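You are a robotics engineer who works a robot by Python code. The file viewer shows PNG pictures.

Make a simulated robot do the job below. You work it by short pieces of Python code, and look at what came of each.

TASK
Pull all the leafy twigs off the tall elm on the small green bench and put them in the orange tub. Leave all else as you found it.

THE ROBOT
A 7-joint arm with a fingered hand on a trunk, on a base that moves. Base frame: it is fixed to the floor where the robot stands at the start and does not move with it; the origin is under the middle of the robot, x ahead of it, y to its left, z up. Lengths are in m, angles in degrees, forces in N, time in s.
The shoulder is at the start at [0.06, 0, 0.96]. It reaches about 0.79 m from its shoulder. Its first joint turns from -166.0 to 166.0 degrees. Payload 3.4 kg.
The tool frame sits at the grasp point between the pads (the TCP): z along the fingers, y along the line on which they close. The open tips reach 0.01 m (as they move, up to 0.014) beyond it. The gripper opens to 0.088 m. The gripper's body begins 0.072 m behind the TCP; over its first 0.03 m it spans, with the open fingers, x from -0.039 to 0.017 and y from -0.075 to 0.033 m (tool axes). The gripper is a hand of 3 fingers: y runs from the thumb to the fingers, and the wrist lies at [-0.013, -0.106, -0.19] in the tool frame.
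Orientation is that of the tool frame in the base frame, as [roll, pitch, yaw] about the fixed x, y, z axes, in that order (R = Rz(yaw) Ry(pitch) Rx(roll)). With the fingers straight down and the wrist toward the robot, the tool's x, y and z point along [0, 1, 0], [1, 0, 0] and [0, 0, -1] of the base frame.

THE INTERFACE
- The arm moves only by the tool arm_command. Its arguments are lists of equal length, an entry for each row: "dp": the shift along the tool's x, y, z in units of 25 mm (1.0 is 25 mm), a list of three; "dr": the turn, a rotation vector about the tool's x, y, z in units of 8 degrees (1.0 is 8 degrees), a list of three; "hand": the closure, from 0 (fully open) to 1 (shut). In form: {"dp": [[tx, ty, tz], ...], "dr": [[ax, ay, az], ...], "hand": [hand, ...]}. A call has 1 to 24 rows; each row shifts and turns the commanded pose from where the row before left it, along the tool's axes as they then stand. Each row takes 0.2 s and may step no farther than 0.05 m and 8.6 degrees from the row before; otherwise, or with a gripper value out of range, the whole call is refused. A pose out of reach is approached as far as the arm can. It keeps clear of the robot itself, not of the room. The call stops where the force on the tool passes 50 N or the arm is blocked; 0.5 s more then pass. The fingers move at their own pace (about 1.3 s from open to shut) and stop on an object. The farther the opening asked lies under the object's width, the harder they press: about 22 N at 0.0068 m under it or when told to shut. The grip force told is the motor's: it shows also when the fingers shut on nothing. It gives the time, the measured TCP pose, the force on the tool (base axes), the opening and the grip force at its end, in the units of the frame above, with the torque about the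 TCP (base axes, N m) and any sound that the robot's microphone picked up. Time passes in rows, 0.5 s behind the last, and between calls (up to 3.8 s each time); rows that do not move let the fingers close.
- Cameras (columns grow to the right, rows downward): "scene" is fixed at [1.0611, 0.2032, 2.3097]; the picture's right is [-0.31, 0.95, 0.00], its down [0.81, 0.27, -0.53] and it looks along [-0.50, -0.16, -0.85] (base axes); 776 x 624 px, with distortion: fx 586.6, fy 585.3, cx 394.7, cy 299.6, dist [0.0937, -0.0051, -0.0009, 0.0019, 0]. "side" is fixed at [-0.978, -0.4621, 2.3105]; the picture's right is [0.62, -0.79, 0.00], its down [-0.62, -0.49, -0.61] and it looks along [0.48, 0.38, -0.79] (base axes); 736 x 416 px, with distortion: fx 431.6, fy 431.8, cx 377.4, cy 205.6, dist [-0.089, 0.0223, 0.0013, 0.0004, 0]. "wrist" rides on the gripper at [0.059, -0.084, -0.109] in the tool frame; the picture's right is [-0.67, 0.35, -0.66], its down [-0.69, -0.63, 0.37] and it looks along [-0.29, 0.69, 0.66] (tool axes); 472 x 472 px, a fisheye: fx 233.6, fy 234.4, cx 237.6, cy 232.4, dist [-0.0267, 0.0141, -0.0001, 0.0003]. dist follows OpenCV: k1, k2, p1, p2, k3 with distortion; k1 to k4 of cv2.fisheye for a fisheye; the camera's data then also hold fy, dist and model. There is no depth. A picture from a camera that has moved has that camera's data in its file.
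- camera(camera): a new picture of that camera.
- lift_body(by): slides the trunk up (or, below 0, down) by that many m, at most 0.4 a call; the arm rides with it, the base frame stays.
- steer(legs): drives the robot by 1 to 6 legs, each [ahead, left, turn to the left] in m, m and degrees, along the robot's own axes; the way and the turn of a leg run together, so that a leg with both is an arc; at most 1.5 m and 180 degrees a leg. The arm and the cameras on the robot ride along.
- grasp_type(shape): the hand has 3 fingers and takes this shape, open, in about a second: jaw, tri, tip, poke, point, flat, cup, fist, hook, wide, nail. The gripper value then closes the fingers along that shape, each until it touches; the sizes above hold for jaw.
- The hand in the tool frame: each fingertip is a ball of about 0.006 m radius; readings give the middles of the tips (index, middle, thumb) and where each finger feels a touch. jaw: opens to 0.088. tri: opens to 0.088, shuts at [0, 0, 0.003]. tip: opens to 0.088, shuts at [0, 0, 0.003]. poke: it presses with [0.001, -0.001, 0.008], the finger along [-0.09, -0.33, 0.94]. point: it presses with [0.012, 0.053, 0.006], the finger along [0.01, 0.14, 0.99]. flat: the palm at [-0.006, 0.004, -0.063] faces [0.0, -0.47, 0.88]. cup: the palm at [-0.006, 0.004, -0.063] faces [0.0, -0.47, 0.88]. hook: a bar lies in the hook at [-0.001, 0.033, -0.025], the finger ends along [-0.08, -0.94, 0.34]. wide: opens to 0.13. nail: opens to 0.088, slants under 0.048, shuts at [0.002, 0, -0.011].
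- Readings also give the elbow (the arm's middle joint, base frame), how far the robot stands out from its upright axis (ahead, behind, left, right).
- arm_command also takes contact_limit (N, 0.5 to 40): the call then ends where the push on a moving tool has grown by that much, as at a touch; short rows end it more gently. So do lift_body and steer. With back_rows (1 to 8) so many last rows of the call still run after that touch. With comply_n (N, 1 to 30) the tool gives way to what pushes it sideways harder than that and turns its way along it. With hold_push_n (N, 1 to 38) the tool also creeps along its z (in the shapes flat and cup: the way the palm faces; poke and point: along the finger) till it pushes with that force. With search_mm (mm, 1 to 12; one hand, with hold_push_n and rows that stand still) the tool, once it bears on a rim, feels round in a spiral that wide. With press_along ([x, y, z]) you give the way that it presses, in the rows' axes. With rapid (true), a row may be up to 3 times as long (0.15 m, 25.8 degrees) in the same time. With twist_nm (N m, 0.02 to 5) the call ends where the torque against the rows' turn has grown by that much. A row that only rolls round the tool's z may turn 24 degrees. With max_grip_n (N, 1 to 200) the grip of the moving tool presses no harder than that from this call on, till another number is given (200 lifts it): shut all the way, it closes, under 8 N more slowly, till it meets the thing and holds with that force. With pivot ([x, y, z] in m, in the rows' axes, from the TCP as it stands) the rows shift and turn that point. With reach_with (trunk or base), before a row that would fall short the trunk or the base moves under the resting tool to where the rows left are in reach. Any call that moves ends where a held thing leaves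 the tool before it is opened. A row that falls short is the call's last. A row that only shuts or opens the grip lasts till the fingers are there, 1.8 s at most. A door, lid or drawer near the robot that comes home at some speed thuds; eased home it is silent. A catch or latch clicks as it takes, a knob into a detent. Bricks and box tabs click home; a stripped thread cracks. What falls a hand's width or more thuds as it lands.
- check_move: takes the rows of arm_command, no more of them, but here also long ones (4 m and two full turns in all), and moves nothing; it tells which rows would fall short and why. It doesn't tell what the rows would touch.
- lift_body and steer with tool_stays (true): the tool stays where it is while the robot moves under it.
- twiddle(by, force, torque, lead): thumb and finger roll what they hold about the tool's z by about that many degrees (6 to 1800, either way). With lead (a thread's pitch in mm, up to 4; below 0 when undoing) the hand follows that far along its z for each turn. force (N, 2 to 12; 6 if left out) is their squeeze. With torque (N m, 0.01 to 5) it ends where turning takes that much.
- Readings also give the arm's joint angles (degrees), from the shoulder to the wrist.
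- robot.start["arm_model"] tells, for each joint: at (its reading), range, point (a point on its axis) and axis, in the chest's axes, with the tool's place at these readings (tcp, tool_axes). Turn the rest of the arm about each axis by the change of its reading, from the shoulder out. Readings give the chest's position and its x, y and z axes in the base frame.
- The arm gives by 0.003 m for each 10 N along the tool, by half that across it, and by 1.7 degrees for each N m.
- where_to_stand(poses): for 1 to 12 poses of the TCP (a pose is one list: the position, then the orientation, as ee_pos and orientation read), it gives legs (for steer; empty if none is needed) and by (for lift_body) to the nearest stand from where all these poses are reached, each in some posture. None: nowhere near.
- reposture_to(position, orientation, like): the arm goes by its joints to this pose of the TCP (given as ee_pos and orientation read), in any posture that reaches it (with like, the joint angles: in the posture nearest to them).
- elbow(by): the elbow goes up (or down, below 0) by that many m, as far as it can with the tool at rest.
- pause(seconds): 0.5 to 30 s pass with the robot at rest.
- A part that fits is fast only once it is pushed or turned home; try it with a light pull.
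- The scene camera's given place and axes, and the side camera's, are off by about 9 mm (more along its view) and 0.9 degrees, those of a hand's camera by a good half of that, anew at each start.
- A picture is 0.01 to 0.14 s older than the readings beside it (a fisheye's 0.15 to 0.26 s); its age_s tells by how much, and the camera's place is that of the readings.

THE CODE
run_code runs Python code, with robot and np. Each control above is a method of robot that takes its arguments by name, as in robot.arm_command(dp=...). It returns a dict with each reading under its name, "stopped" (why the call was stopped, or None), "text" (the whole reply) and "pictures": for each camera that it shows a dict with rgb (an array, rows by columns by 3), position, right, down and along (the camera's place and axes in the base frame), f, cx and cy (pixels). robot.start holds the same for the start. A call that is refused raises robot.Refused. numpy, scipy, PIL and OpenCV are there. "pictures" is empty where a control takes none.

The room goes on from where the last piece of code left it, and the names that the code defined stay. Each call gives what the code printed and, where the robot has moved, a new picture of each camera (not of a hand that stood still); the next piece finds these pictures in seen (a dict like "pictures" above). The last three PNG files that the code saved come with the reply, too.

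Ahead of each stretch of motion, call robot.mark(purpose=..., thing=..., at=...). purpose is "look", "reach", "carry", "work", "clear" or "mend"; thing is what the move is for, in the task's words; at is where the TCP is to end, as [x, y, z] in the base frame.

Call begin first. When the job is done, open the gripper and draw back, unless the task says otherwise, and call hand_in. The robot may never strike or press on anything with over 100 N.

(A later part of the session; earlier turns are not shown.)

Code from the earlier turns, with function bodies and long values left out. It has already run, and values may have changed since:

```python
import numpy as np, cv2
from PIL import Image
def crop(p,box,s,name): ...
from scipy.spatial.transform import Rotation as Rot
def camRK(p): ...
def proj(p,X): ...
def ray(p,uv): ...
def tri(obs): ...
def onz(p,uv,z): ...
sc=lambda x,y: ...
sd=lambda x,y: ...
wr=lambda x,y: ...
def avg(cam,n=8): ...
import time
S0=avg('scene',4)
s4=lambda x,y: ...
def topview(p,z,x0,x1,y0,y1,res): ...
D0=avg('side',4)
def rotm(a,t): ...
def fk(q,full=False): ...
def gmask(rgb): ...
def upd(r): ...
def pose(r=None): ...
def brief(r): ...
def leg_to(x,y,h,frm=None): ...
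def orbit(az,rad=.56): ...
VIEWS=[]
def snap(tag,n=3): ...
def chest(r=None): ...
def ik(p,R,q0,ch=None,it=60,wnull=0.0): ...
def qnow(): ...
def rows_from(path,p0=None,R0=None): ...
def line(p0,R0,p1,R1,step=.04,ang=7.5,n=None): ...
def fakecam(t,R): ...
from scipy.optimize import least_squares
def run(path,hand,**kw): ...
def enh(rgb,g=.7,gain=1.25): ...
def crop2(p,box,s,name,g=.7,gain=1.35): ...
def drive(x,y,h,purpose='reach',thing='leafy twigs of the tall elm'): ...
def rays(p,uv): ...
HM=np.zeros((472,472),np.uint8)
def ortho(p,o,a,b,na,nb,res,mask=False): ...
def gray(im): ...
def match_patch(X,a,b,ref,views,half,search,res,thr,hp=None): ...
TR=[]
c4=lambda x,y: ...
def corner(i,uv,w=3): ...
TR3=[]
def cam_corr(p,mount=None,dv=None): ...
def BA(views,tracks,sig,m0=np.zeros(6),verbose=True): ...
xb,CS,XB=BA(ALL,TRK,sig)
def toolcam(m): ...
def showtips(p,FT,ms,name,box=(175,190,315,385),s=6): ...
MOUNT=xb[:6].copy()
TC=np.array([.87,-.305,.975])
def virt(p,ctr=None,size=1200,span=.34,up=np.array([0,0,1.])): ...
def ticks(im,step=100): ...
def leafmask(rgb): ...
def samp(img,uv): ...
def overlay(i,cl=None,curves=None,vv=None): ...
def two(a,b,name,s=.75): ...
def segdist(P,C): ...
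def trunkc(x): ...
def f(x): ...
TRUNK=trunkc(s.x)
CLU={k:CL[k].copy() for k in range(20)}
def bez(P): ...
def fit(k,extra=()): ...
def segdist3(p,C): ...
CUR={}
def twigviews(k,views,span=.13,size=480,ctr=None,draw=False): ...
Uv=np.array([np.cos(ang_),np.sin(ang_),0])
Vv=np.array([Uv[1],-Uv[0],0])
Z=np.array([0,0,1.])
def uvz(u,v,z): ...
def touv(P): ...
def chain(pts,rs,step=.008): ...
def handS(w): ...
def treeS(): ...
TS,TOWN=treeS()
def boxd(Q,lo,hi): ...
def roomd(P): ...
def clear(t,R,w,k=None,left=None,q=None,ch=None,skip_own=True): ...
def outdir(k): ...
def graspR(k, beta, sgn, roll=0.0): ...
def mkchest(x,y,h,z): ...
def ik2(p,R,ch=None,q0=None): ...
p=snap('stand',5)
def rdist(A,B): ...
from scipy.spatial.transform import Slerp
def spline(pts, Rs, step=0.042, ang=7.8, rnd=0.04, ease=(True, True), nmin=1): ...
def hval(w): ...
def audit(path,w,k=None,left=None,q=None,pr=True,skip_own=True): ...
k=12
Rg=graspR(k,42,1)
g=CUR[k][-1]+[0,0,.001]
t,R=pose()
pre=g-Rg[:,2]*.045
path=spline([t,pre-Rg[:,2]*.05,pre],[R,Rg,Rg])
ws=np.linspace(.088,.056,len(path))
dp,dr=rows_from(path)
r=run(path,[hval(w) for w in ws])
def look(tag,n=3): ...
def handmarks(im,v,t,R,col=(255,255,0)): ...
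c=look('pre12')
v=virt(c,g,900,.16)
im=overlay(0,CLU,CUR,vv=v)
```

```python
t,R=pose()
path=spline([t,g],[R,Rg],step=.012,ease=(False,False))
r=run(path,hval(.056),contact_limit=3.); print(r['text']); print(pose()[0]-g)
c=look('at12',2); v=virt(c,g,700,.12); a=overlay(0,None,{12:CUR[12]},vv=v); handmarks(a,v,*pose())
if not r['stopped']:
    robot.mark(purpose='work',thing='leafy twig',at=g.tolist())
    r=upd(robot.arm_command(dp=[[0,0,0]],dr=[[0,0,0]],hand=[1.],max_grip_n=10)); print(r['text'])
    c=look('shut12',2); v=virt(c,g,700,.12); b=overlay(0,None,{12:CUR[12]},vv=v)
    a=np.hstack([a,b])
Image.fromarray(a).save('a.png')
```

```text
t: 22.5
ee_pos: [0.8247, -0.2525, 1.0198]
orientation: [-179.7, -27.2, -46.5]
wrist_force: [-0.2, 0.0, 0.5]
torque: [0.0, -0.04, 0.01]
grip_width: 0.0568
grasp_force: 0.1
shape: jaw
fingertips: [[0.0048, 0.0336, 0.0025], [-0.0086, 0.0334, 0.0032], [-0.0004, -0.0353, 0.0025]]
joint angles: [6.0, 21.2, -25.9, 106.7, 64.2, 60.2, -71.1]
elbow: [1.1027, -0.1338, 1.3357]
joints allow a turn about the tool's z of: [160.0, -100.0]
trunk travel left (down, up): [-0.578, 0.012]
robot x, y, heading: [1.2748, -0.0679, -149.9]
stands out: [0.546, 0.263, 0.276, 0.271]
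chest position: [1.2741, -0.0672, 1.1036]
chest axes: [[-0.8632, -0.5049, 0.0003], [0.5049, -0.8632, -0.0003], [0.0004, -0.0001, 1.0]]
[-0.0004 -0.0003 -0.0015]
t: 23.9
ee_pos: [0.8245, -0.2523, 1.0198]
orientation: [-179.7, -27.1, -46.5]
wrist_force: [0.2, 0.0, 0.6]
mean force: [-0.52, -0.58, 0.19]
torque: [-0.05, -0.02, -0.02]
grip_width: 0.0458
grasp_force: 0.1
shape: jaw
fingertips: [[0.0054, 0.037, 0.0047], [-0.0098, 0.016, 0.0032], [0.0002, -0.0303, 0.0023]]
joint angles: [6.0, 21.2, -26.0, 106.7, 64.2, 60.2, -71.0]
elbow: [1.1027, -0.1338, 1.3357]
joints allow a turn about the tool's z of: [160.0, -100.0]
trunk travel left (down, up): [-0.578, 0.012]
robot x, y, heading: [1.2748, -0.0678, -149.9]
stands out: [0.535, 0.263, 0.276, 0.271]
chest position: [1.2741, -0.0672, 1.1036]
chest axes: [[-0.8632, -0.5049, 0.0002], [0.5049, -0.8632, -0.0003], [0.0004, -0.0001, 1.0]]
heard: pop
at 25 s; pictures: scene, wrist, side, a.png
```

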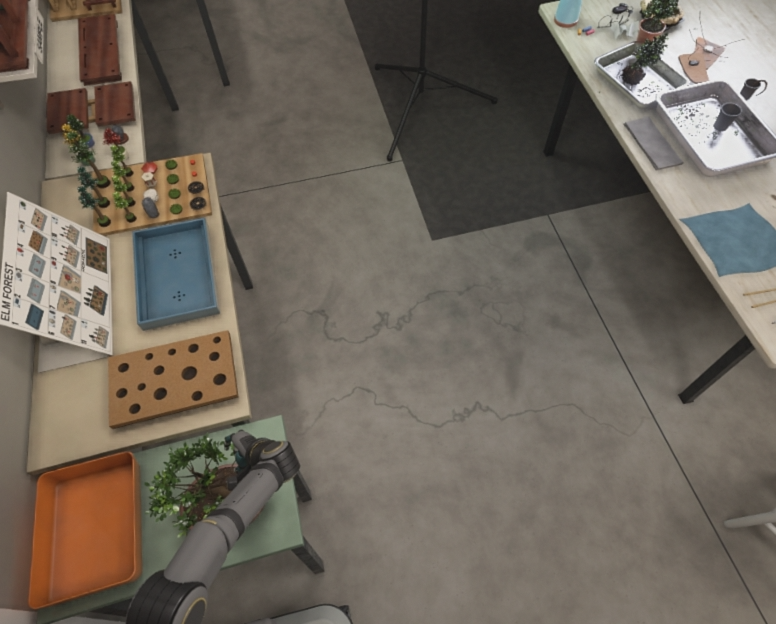

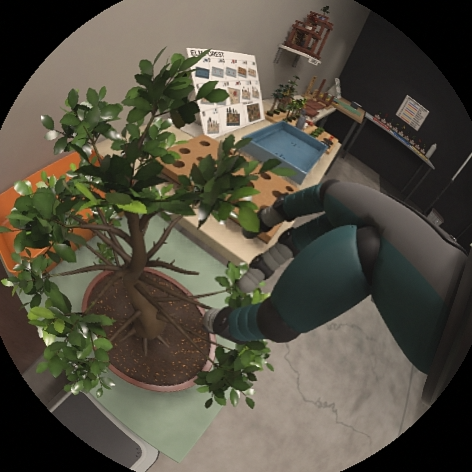

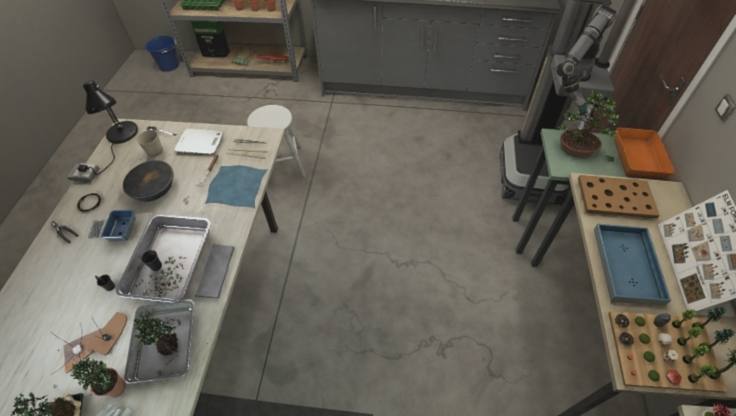

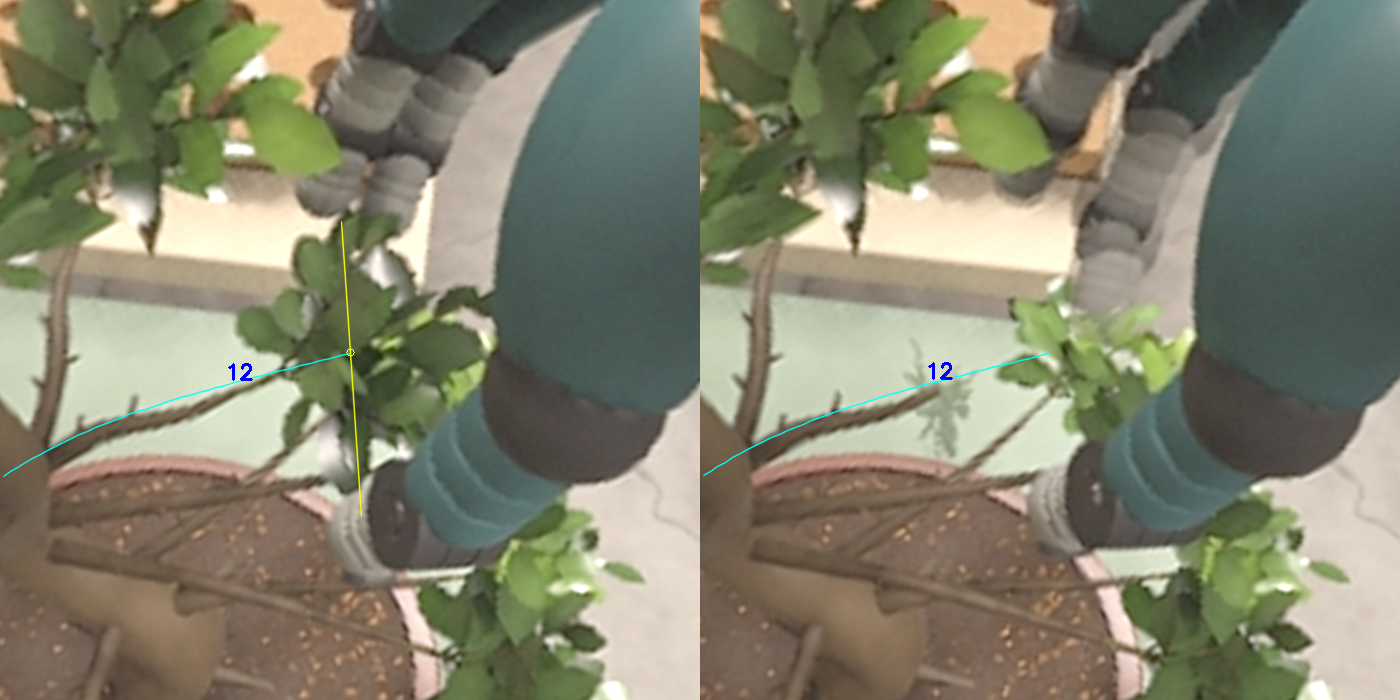

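```python
rr=robot.camera(camera='wrist'); print(rr['text'])
c=look('after12',2)
crop2(c,(120,150,330,400),5,'a.png')
d=avg('side',3); s_=avg('scene',3)
a=np.array(Image.fromarray(enh(d['rgb'])).crop((540,80,680,190)).resize((980,770),Image.BICUBIC)); Image.fromarray(a).save('b.png')
crop2(CS[-3],(120,150,330,400),5,'c.png')
```

```text
taken
at 26 s; pictures: a.png, b.png, c.png
```

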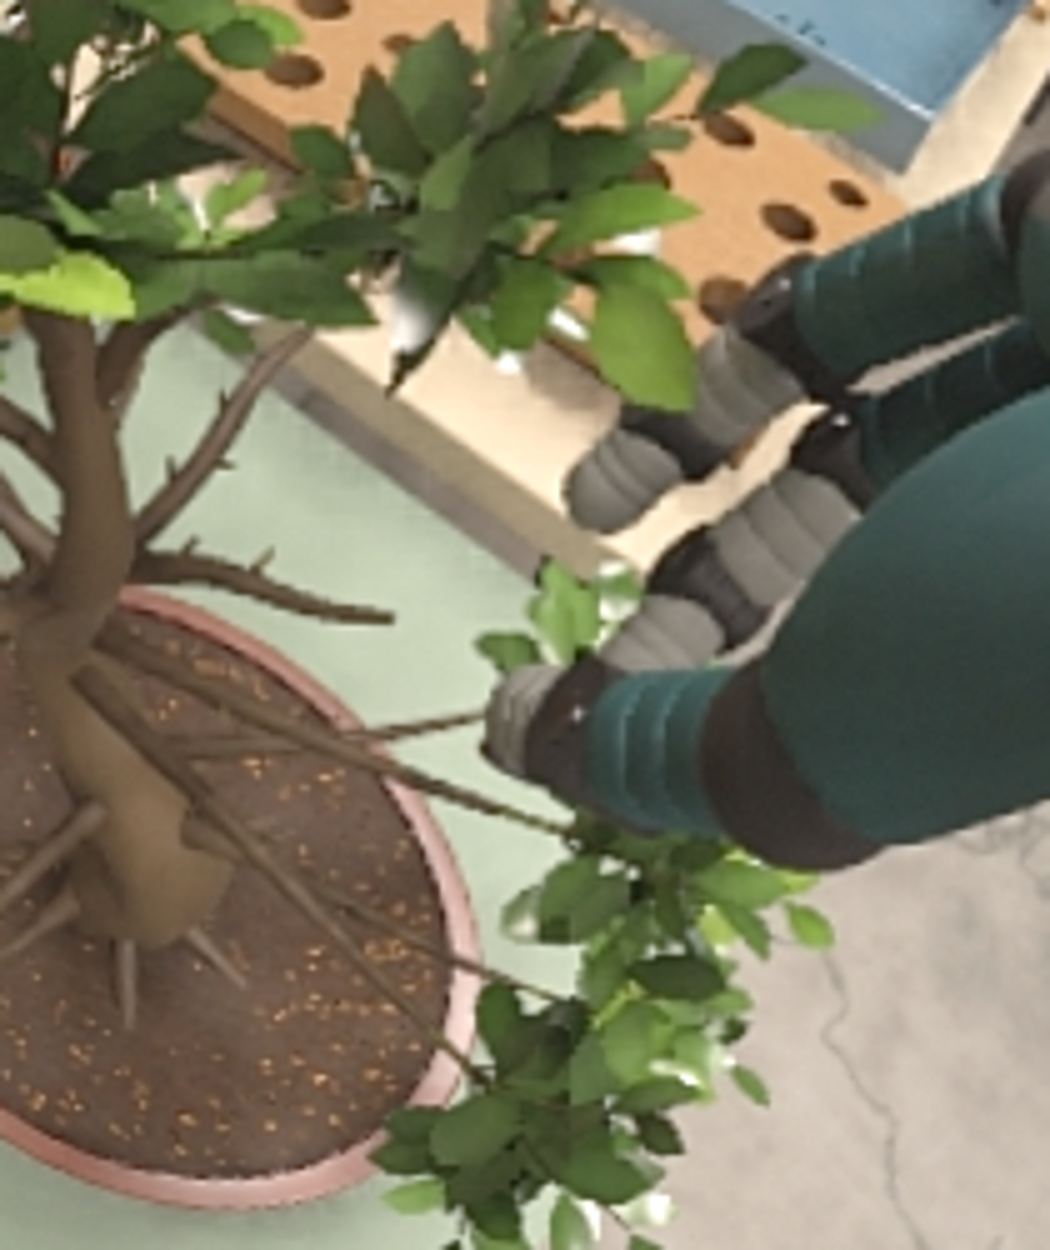

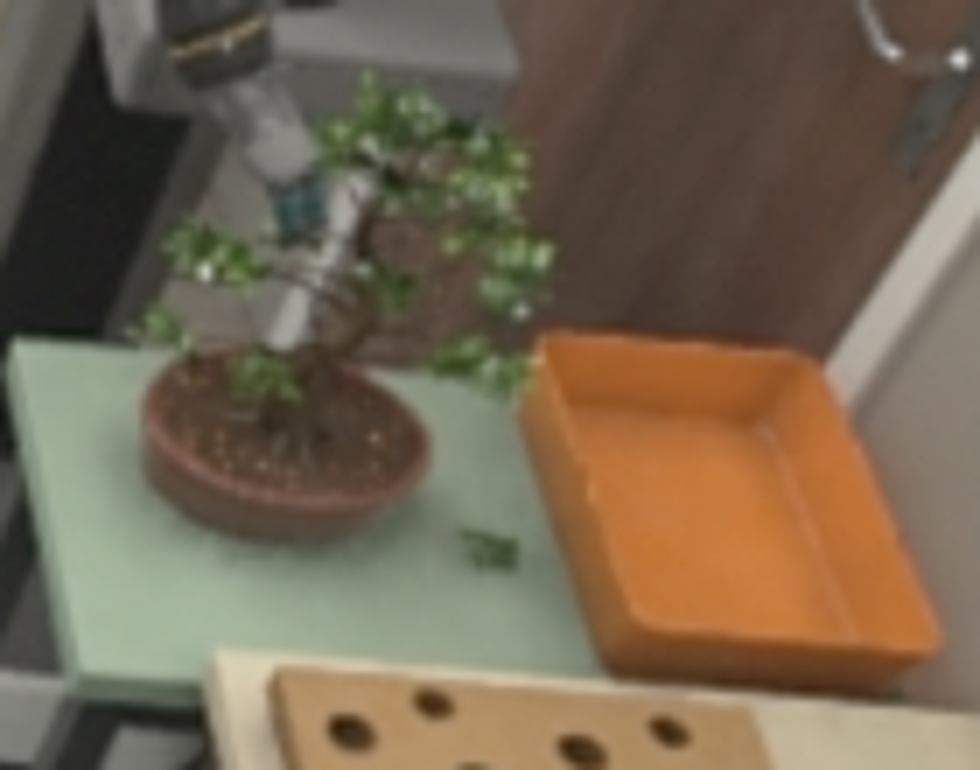

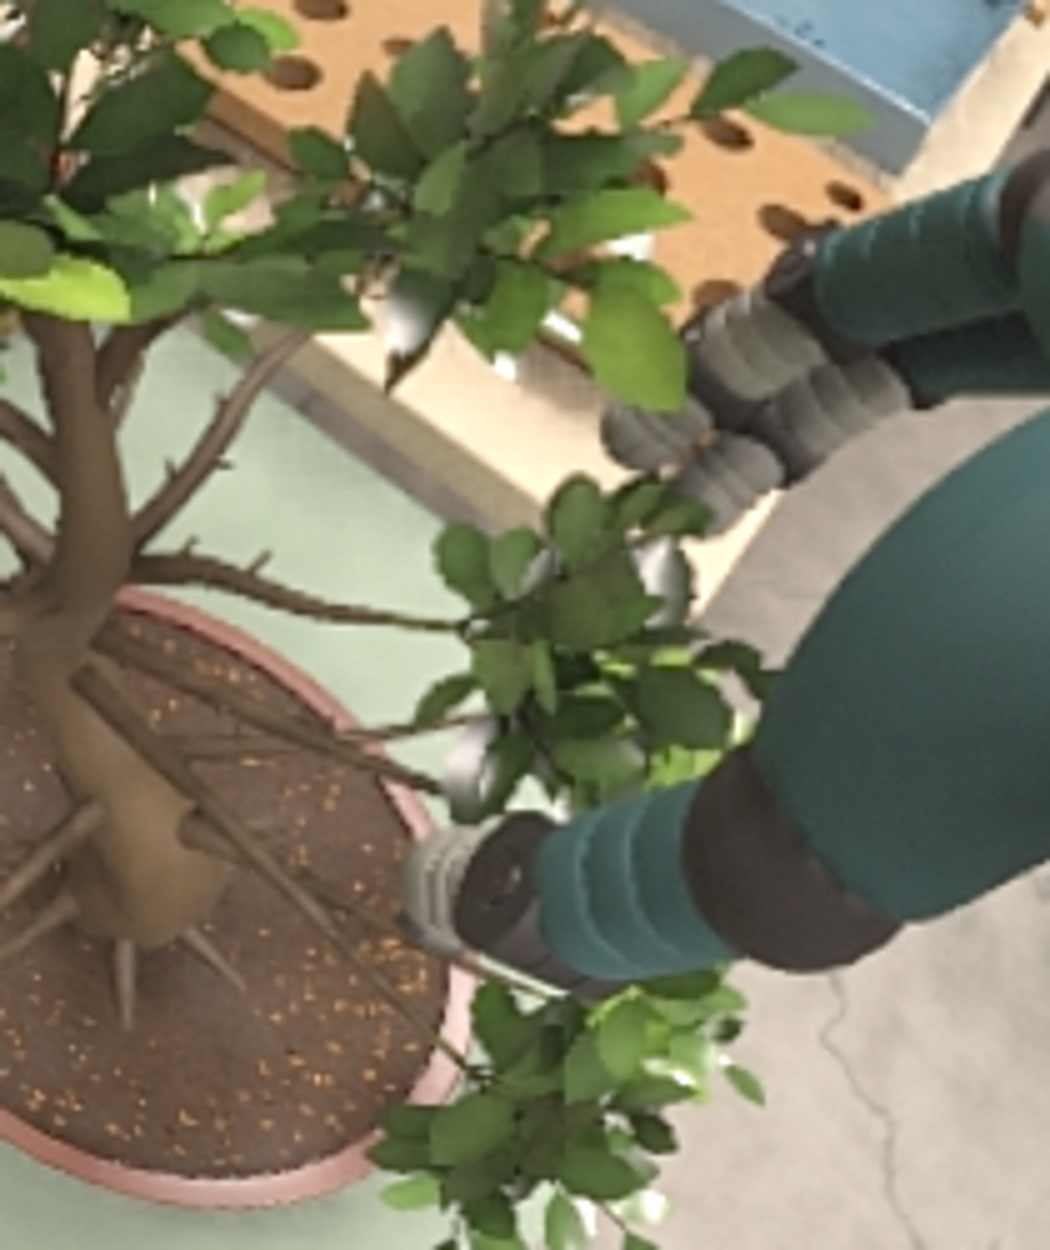

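```python
r=upd(robot.pause(seconds=.5)); print(r['text'])
print([(i,c.get('tag')) for i,c in enumerate(CS)])
RAW=VIEWS[:7]+[S0,D0]+VIEWS[7:]
def soilview(p):
    q=dict(p); a=p['rgb'].astype(float); s=np.clip((a[...,0]-a[...,2]-10)*3,0,255); s[a[...,1]>a[...,0]*.9]=20; q['rgb']=np.repeat(s[...,None],3,2).astype(np.uint8); return q
HM0=HM.copy()
cv2.fillPoly(HM,[np.array([(198,300),(215,255),(232,228),(262,200),(300,240),(280,330),(205,345)],np.int32)],0)
use=[0,1,2,3,4,5,6,7,8,9,10,11]
cs=[CS[i] for i in use]; sv=[soilview(c) for c in cs]
T1=[match_patch(X,Vv,Uv,7,cs,22,10,.001,.9) for X in XB[:14]]
T2=[]
for ref in (4,5,6,2,10):
  for du in np.arange(-.055,.061,.022):
    for dv in np.arange(-.077,.081,.022):
        if (du/.06)**2+(dv/.082)**2>1 : continue
        t=match_patch(uvz(.195+du,.152+dv,.8262),Vv,Uv,ref,sv[:7]+[sv[7]]*2+sv[9:],18,8,.0006,.62,hp=5); t={i:u for i,u in t.items() if i not in(0,7,8)}
        if len(t)>=3: T2.append(t)
print([sorted(t) for t in T1]); print(len(T2),np.bincount([i for t in T2 for i in t]))
# check hand-picked corners in the new views
tiles=[]
for n,X in enumerate(XB[36:]):
    for i in (9,10,11):
        c=proj(CS[i],X)[0]; M=np.float32([[8,0,80-8*c[0]],[0,8,80-8*c[1]]])
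        im=cv2.warpAffine(enh(CS[i]['rgb']),M,(160,160),flags=cv2.INTER_CUBIC); cv2.circle(im,(80,80),2,(255,0,0),-1); cv2.putText(im,f'{n} {i}',(2,14),0,.5,(255,255,0)); tiles.append(im)
Image.fromarray(np.vstack([np.hstack(tiles[i:i+6]) for i in range(0,12,6)])).save('a.png')
```

```text
t: 26.5
ee_pos: [0.8245, -0.2523, 1.0198]
orientation: [-179.7, -27.1, -46.5]
wrist_force: [0.2, 0.3, 0.6]
mean force: [0.36, -0.21, 0.33]
torque: [0.0, -0.01, -0.01]
grip_width: 0.0002
grasp_force: 4.1
shape: jaw
fingertips: [[0.0042, 0.0074, 0.0042], [-0.0093, 0.0024, 0.0048], [-0.0005, -0.0036, 0.0031]]
joint angles: [6.0, 21.2, -26.0, 106.7, 64.2, 60.2, -71.0]
elbow: [1.1027, -0.1338, 1.3357]
trunk travel left (down, up): [-0.578, 0.012]
robot x, y, heading: [1.2748, -0.0679, -149.9]
stands out: [0.528, 0.263, 0.276, 0.271]
chest position: [1.2741, -0.0672, 1.1036]
chest axes: [[-0.8632, -0.5049, 0.0002], [0.5049, -0.8632, -0.0003], [0.0004, -0.0001, 1.0]]
[(0, 'start'), (1, 'o135hi'), (2, 'o135'), (3, 'o108'), (4, 'o82'), (5, 'o55'), (6, 'o30'), (7, None), (8, None), (9, 'stand'), (10, 'pre12'), (11, 'at12'), (12, 'shut12'), (13, 'after12')]
[[2, 5, 6, 7, 8, 9], [7, 8, 9, 10], [4, 7, 8, 10], [4, 6, 7, 8, 9, 10], [4, 6, 7, 8, 9, 10, 11], [5, 6, 7, 8, 9], [4, 5, 7, 8, 9, 10], [4, 7, 8, 10], [4, 7, 8, 9, 10], [7, 8, 9, 11], [1, 7, 8], [1, 4, 5, 7, 8], [1, 4, 7, 8], [1, 3, 7, 8, 9, 10]]
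42 [ 0  0 12 17 38 38 23  0  0 17 32 15]
at 27 s; pictures: scene, wrist, side, a.png
```

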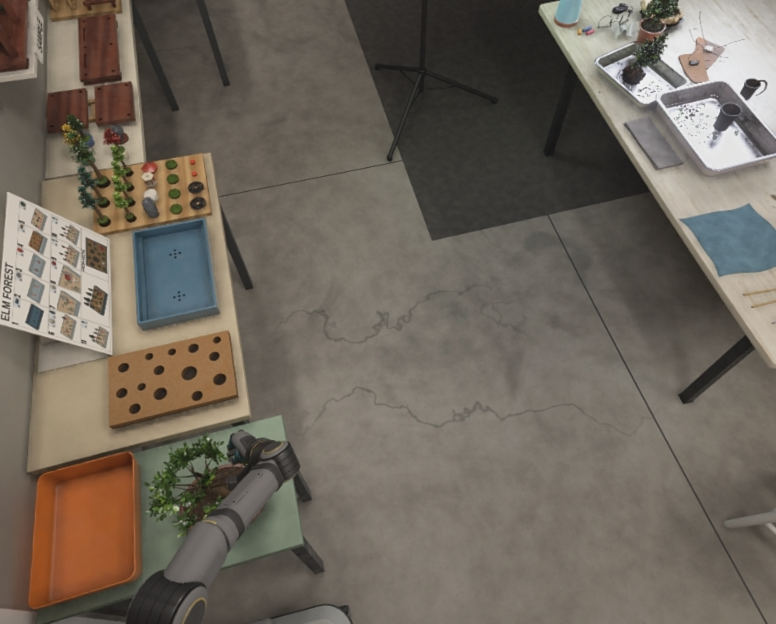

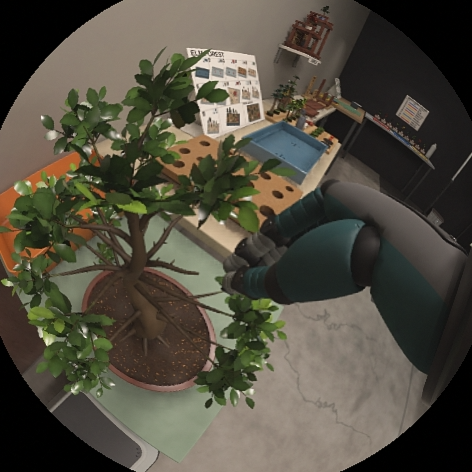

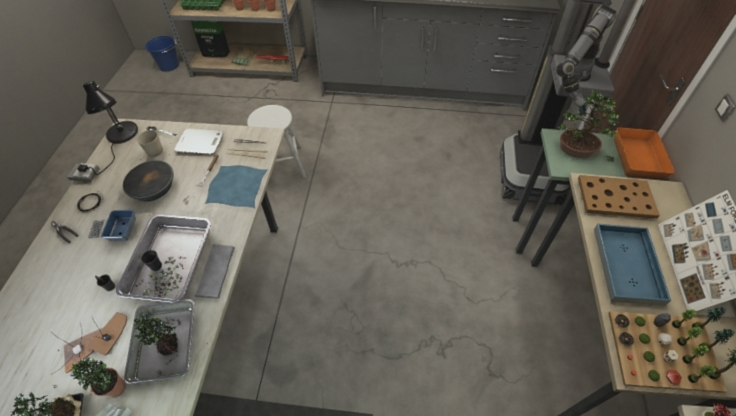

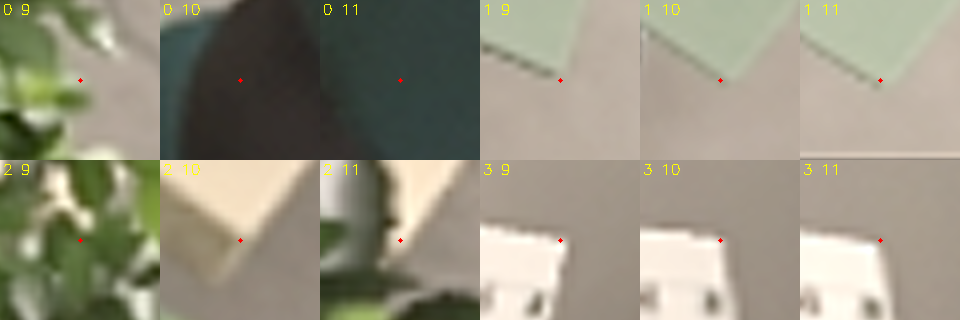

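```python
Tm=[{**a,**b} for a,b in zip(TR,T1)]
T3=[dict(t) for t in TR3]
for n,i,dx,dy in [(1,9,5,-3),(1,10,8,4),(1,11,6,8),(2,10,2,-3),(3,9,9,-2),(3,10,3,-4),(3,11,4,1)]:
    T3[n][i]=proj(CS[i],XB[36+n])[0]+np.array([dx,dy])/8
TRK=Tm+T2+T3; sig=np.r_[np.full(len(Tm),.3),np.full(len(T2),.3),np.full(len(T3),.5)]
xb2,CS2,XB2=BA(RAW[:12],TRK,sig,MOUNT)
print(XB2[:14,2].mean(),np.median(XB2[14:-6,2]),XB2[-6:]-XB[-6:])
```

```text
mount deg [ 0.3807 -0.3958 -0.0957] mm [-0.8003  6.7524  7.4962] sd [0.1194 0.1118 0.1198] [0.9223 1.1108 1.5416]
0 6 med 0.33 max 0.6 [-0.04 -0.07  0.06] [ 0.3 -0.1  0.3]
1 19 med 0.05 max 0.6 [0.06 0.04 0.02] [-0.3  0.2 -0. ]
2 19 med 0.17 max 0.9 [-0.06  0.11  0.04] [-0.1  1.1 -0.5]
3 29 med 0.12 max 0.9 [ 0.01  0.01 -0.01] [ 0.1 -0.9 -0.2]
4 52 med 0.11 max 1.9 [-0.01  0.   -0.03] [-0.  -0.6  0.7]
5 45 med 0.15 max 1.0 [ 0.05 -0.05 -0.08] [-0.1  0.2 -0.4]
6 31 med 0.12 max 0.8 [ 0.05 -0.12  0.05] [-0.7  0.9 -0.2]
7 18 med 0.08 max 0.6 [ 0.83 -0.01 -0.91] [3.1 0.6 4.4]
8 17 med 0.07 max 0.7 [0.17 0.15 0.15] [-4.  -4.9 -0.4]
9 28 med 0.18 max 0.5 [0.01 0.07 0.05] [0.8 0.4 0. ]
10 43 med 0.11 max 0.9 [ 0.05  0.03 -0.06] [ 0.3 -0.4 -0.1]
11 19 med 0.13 max 0.5 [-0.1  -0.03 -0.04] [-0.3 -0.7  0.5]
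0.842960801559637 0.825134038790614 [[ 0.0004  0.0005 -0.0011]
 [ 0.0006  0.0001  0.    ]
 [ 0.0004 -0.0001 -0.0015]
 [ 0.0011  0.0046  0.0026]
 [ 0.0006 -0.0013  0.0001]
 [ 0.0003 -0.0011 -0.    ]]
at 27 s; pictures: none, as the robot has not moved
```

```python
CS_old=list(CS); MOUNT=xb2[:6].copy()
for i in range(12): CS[i]=CS2[i]
for i in (12,13): CS[i]=cam_corr(RAW[i],MOUNT,xb2[6+66:12+66])
XF=XB2.copy()
for k in CUR: CUR[k]=CUR[k]+[.0004,0,-.001]; CLU[k]=CLU[k]+[.0004,0,-.001]
TRUNK=TRUNK+[.0004,0,-.001]
def classes(p,up=3):
    a=cv2.resize(p['rgb'],None,fx=up,fy=up,interpolation=cv2.INTER_CUBIC).astype(np.float32); r,g,b=a[...,0],a[...,1],a[...,2]
    leaf=((g-b)/(g+6)>0.235)&(g>r*1.03)
    leaf|=(g>r*1.03)&(g<75)&(g>b*1.06)
    white=(np.minimum(r,b)>150)&(g>=r*.995)&(g>190)
    greyg=(g>r*1.02)&(g>b*1.02)&(g<125)
    return leaf,white|greyg
tiles=[]
for i in (2,3,4,5,6,9,10,11):
    l,w=classes(CS[i],1); im=(CS[i]['rgb']*.8).astype(np.uint8); im[w]=(255,0,255); im[l]=(0,255,0)
    q=dict(CS[i]);q['rgb']=im; tiles.append(virt(q,size=480,span=.33)['rgb'])
Image.fromarray(np.vstack([np.hstack(tiles[:4]),np.hstack(tiles[4:])])).save('a.png')
import importlib
print([ (m,importlib.util.find_spec(m) is not None) for m in('torch','numba','jax','skimage','sklearn')])
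```

```text
[('torch', False), ('numba', False), ('jax', False), ('skimage', False), ('sklearn', False)]
at 27 s; pictures: a.png
```

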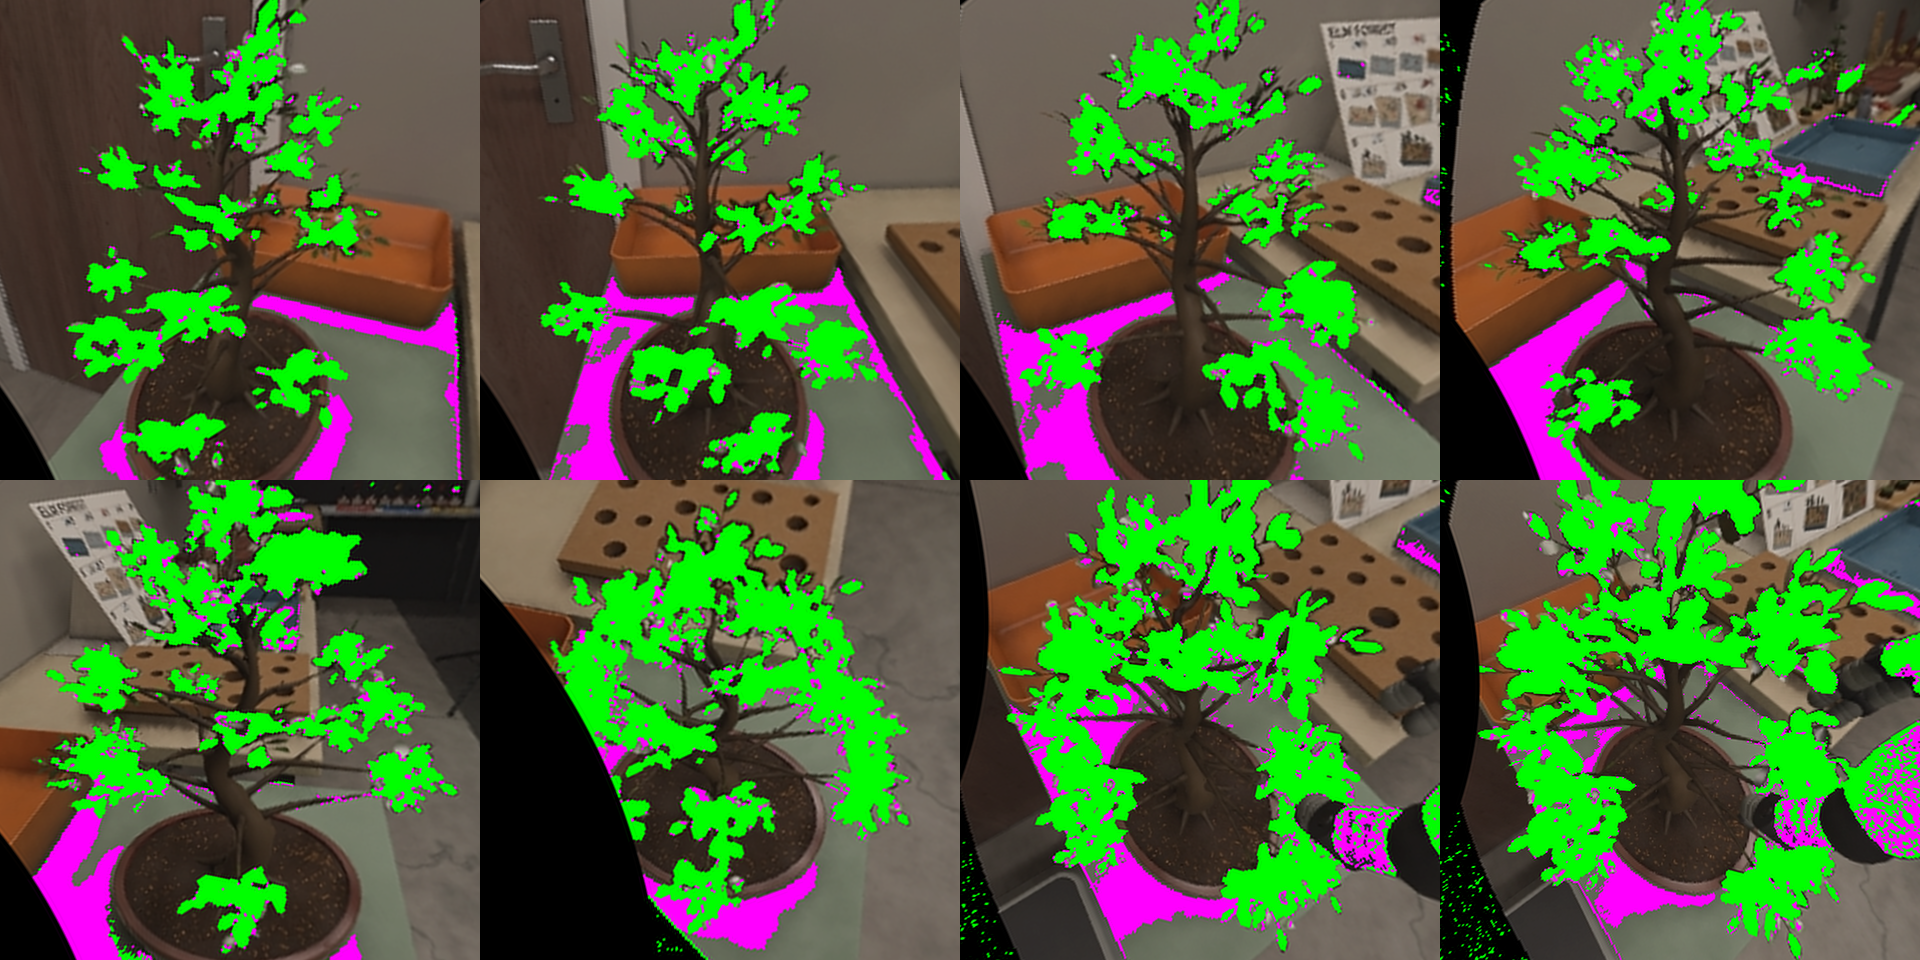

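```python
def mkobs(p,hm=None,present=None,wgt=1.):
    l,w=classes(p,1); h,wd=l.shape
    a=p['rgb'].astype(float); lum=a.mean(2)
    cl=cv2.morphologyEx(l.astype(np.uint8),cv2.MORPH_CLOSE,np.ones((3,3),np.uint8))>0
    near=cv2.dilate(l.astype(np.uint8),np.ones((3,3),np.uint8))>0
    W=np.ones((h,wd)); W[near&~cl]=.35; W[(a.min(2)>165)&(cv2.dilate(l.astype(np.uint8),np.ones((7,7),np.uint8))>0)&~cl]=.1
    if p['model']=='fisheye': W*=(HM if hm is None else hm)>0
    occ=np.zeros((h,wd),np.uint8)
    for s,u in zip(TS,proj(p,TS[:,:3])):
        if s[3]>.0028: cv2.circle(occ,(int(round(u[0])),int(round(u[1]))),int(round(s[3]*p['f']/np.linalg.norm(s[:3]-p['position']))),1,-1)
    W[(occ>0)&~cl]=0
    yy,xx=np.nonzero(W>0); d=rays(p,np.c_[xx,yy]); o=np.array(p['position'])
    dc=np.linalg.norm(np.cross(d,TC-o),axis=1); m=dc<.19
    return dict(o=o,d=d[m],y=cl[yy,xx][m].astype(float),w=W[yy,xx][m]*wgt,present=set(range(20)) if present is None else set(present),px=np.c_[xx,yy][m])
def frame0(k):
    d=outdir(k); h=np.cross(Z,d); h/=np.linalg.norm(h); return np.c_[d,h,np.cross(d,h)]
def tau(par,k,o,d):
    c=par[:3]; F=frame0(k)@Rot.from_rotvec(par[3:6]).as_matrix(); A=F/np.exp(par[6:9])
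    oo=(o-c)@A; dd=d@A; n2=(dd*dd).sum(1); q=oo@oo-(dd@oo)**2/n2
    return 2.6*np.exp(-.5*q**1.35/1.6)
S0_=np.log([.011,.013,.0045])
PAR={k:np.r_[CLU[k],0,0,0,S0_] for k in range(20)}
OB=[mkobs(CS[i],HM0 if i<10 else HM,wgt={1:1.3,7:1.5,10:.7,11:.5}.get(i,1.)) for i in (1,2,3,4,5,6,7,9,10,11)]
def fitfan(ks,OB,rounds=3):
    T=[{k:tau(PAR[k],k,ob['o'],ob['d']) for k in ob['present']} for ob in OB]
    for it in range(rounds):
        for k in ks:
            loc=[]
            for ob,Tk in zip(OB,T):
                if k not in ob['present']: continue
                m=np.linalg.norm(np.cross(ob['d'],PAR[k][:3]-ob['o']),axis=1)<.042
                if m.sum()==0: continue
                rest=sum(v[m] for j,v in Tk.items() if j!=k)
                loc.append((ob['o'],ob['d'][m],ob['y'][m],np.sqrt(ob['w'][m]),rest))
            def f(x):
                r=[(1-np.exp(-(tau(x,k,o,d)+rest))-y)*w/1.2 for o,d,y,w,rest in loc]
                return np.concatenate(r+[(x[:3]-CLU[k])/.006,x[3:6]/np.radians([25,15,15]),(x[6:9]-S0_)/[.1,.1,.15]])
            PAR[k]=least_squares(f,PAR[k],x_scale=[.003]*3+[.2]*6,max_nfev=12).x
            for ob,Tk in zip(OB,T):
                if k in ob['present']: Tk[k]=tau(PAR[k],k,ob['o'],ob['d'])
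t=time.time(); fitfan(range(20),OB); print(time.time()-t)
def FAN(k): return PAR[k][:3],frame0(k)@Rot.from_rotvec(PAR[k][3:6]).as_matrix()
for k in range(20):
    c,F=FAN(k); print(k,c,'off(d,h,n)mm',((c-CUR[k][-1])@frame0(k)*1000).round(1),'rot',np.degrees(PAR[k][3:6]).round(),'sig',(np.exp(PAR[k][6:])*1000).round(1),'n',F[:,2].round(2))
def rings(ks=None):
    out={}
    for k in (ks or range(20)):
        c,F=FAN(k); s=np.exp(PAR[k][6:])*1.9; th=np.linspace(0,2*np.pi,30)[:,None]
        out[k]=c+np.cos(th)*s[0]*F[:,0]+np.sin(th)*s[1]*F[:,1]
    return out
VV2={i:virt(CS[i],TC+[0,0,.015],1000,.33) for i in (2,3,4,5,6,9,10,11)}
rg=rings()
for n,(a,b) in zip('abc',((2,3),(4,5),(6,10))): two(overlay(0,None,rg,VV2[a]),overlay(0,None,rg,VV2[b]),n+'.png',1)
```

```text
19.21315836906433
0 [ 0.7979 -0.2124  0.9218] off(d,h,n)mm [-0.1  0.9  5.5] rot [ 13. -21.  11.] sig [ 9.3 13.   4.2] n [ 0.47 -0.16  0.87]
1 [ 0.9008 -0.4164  0.9235] off(d,h,n)mm [ 2.4 -1.1  2. ] rot [-33.  19.  -1.] sig [13.3 12.   3.4] n [ 0.54 -0.13  0.83]
2 [ 0.9505 -0.2399  0.9248] off(d,h,n)mm [ 2.7 -1.8 -1.5] rot [0. 8. 8.] sig [11.6 13.7  4.1] n [-0.04 -0.02  1.  ]
3 [ 0.7802 -0.2804  0.936 ] off(d,h,n)mm [0.5 1.9 0.5] rot [8. 1. 3.] sig [10.2 13.4  4.6] n [0.2  0.11 0.97]
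4 [ 0.952  -0.3873  0.9487] off(d,h,n)mm [ 0.6 -1.5 -0.3] rot [-13.  40.  -2.] sig [11.5 11.6  3. ] n [ 0.43 -0.12  0.89]
5 [ 0.8355 -0.2013  0.9618] off(d,h,n)mm [4.3 0.7 1.3] rot [-1. -2. -1.] sig [10.4 14.3  4.6] n [ 0.01 -0.1   0.99]
6 [ 0.8455 -0.3784  0.9703] off(d,h,n)mm [2.2 3.1 3.1] rot [ 1. 24.  5.] sig [ 9.6 13.6  3.9] n [0.05 0.05 1.  ]
7 [ 0.8093 -0.2332  0.9867] off(d,h,n)mm [0.6 3.4 0.7] rot [-1. -6.  3.] sig [10.7 15.   5.5] n [ 0.17 -0.18  0.97]
8 [ 0.9658 -0.3041  0.9848] off(d,h,n)mm [ 3.  -6.7 -3.8] rot [ 9. 13.  4.] sig [ 9.7 13.1  4. ] n [-0.04 -0.17  0.98]
9 [ 0.9174 -0.3887  1.0022] off(d,h,n)mm [ 0.3  2.4 -0.7] rot [ 2. 17.  2.] sig [ 9.5 12.2  5.1] n [-0.06  0.08  0.99]
10 [ 0.9257 -0.2464  1.0208] off(d,h,n)mm [ 0.5 -2.   1.3] rot [ 3.  1. -6.] sig [10.1 14.5  3.3] n [-0.14 -0.24  0.96]
11 [ 0.8162 -0.328   1.0221] off(d,h,n)mm [-2.8 -0.2  6.1] rot [ -1. -26.   5.] sig [ 9.1 13.3  3.3] n [0.56 0.29 0.77]
12 [ 0.8253 -0.2538  1.0222] off(d,h,n)mm [0.1 1.3 3. ] rot [  4. -14.  18.] sig [ 8.9 12.4  5.7] n [ 0.47 -0.34  0.82]
13 [ 0.9446 -0.3431  1.0225] off(d,h,n)mm [-0.8  3.6  4.2] rot [-9. 11.  1.] sig [10.1 13.7  4.9] n [-0.05  0.2   0.98]
14 [ 0.8592 -0.3563  1.0514] off(d,h,n)mm [ 1.2 -2.   6.9] rot [  0. -20.  -9.] sig [ 9.2 14.2  4.8] n [0.3  0.56 0.78]
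15 [ 0.9249 -0.2865  1.0577] off(d,h,n)mm [ 0.3 -4.1  3.1] rot [-1. -2.  1.] sig [ 8.9 13.4  5.3] n [-0.5  -0.2   0.84]
16 [ 0.9032 -0.3412  1.0806] off(d,h,n)mm [ 2.3 -1.3  9.6] rot [-16. -10.  10.] sig [ 9.2 12.   5.6] n [-0.17  0.66  0.73]
17 [ 0.8353 -0.2767  1.0756] off(d,h,n)mm [0.9 0.7 6.6] rot [ 15. -22.  28.] sig [ 8.  14.2  3.9] n [ 0.74 -0.15  0.66]
18 [ 0.8822 -0.2667  1.085 ] off(d,h,n)mm [-4.6  9.8  9.4] rot [10. -5. -4.] sig [10.5 13.   4.9] n [-0.21 -0.63  0.75]
19 [ 0.8619 -0.3159  1.1039] off(d,h,n)mm [-4.2 -0.4  2.7] rot [ 2. -2. 22.] sig [ 9.6 14.4  3.3] n [0.75 0.53 0.39]
at 27 s; pictures: a.png, b.png, c.png
```

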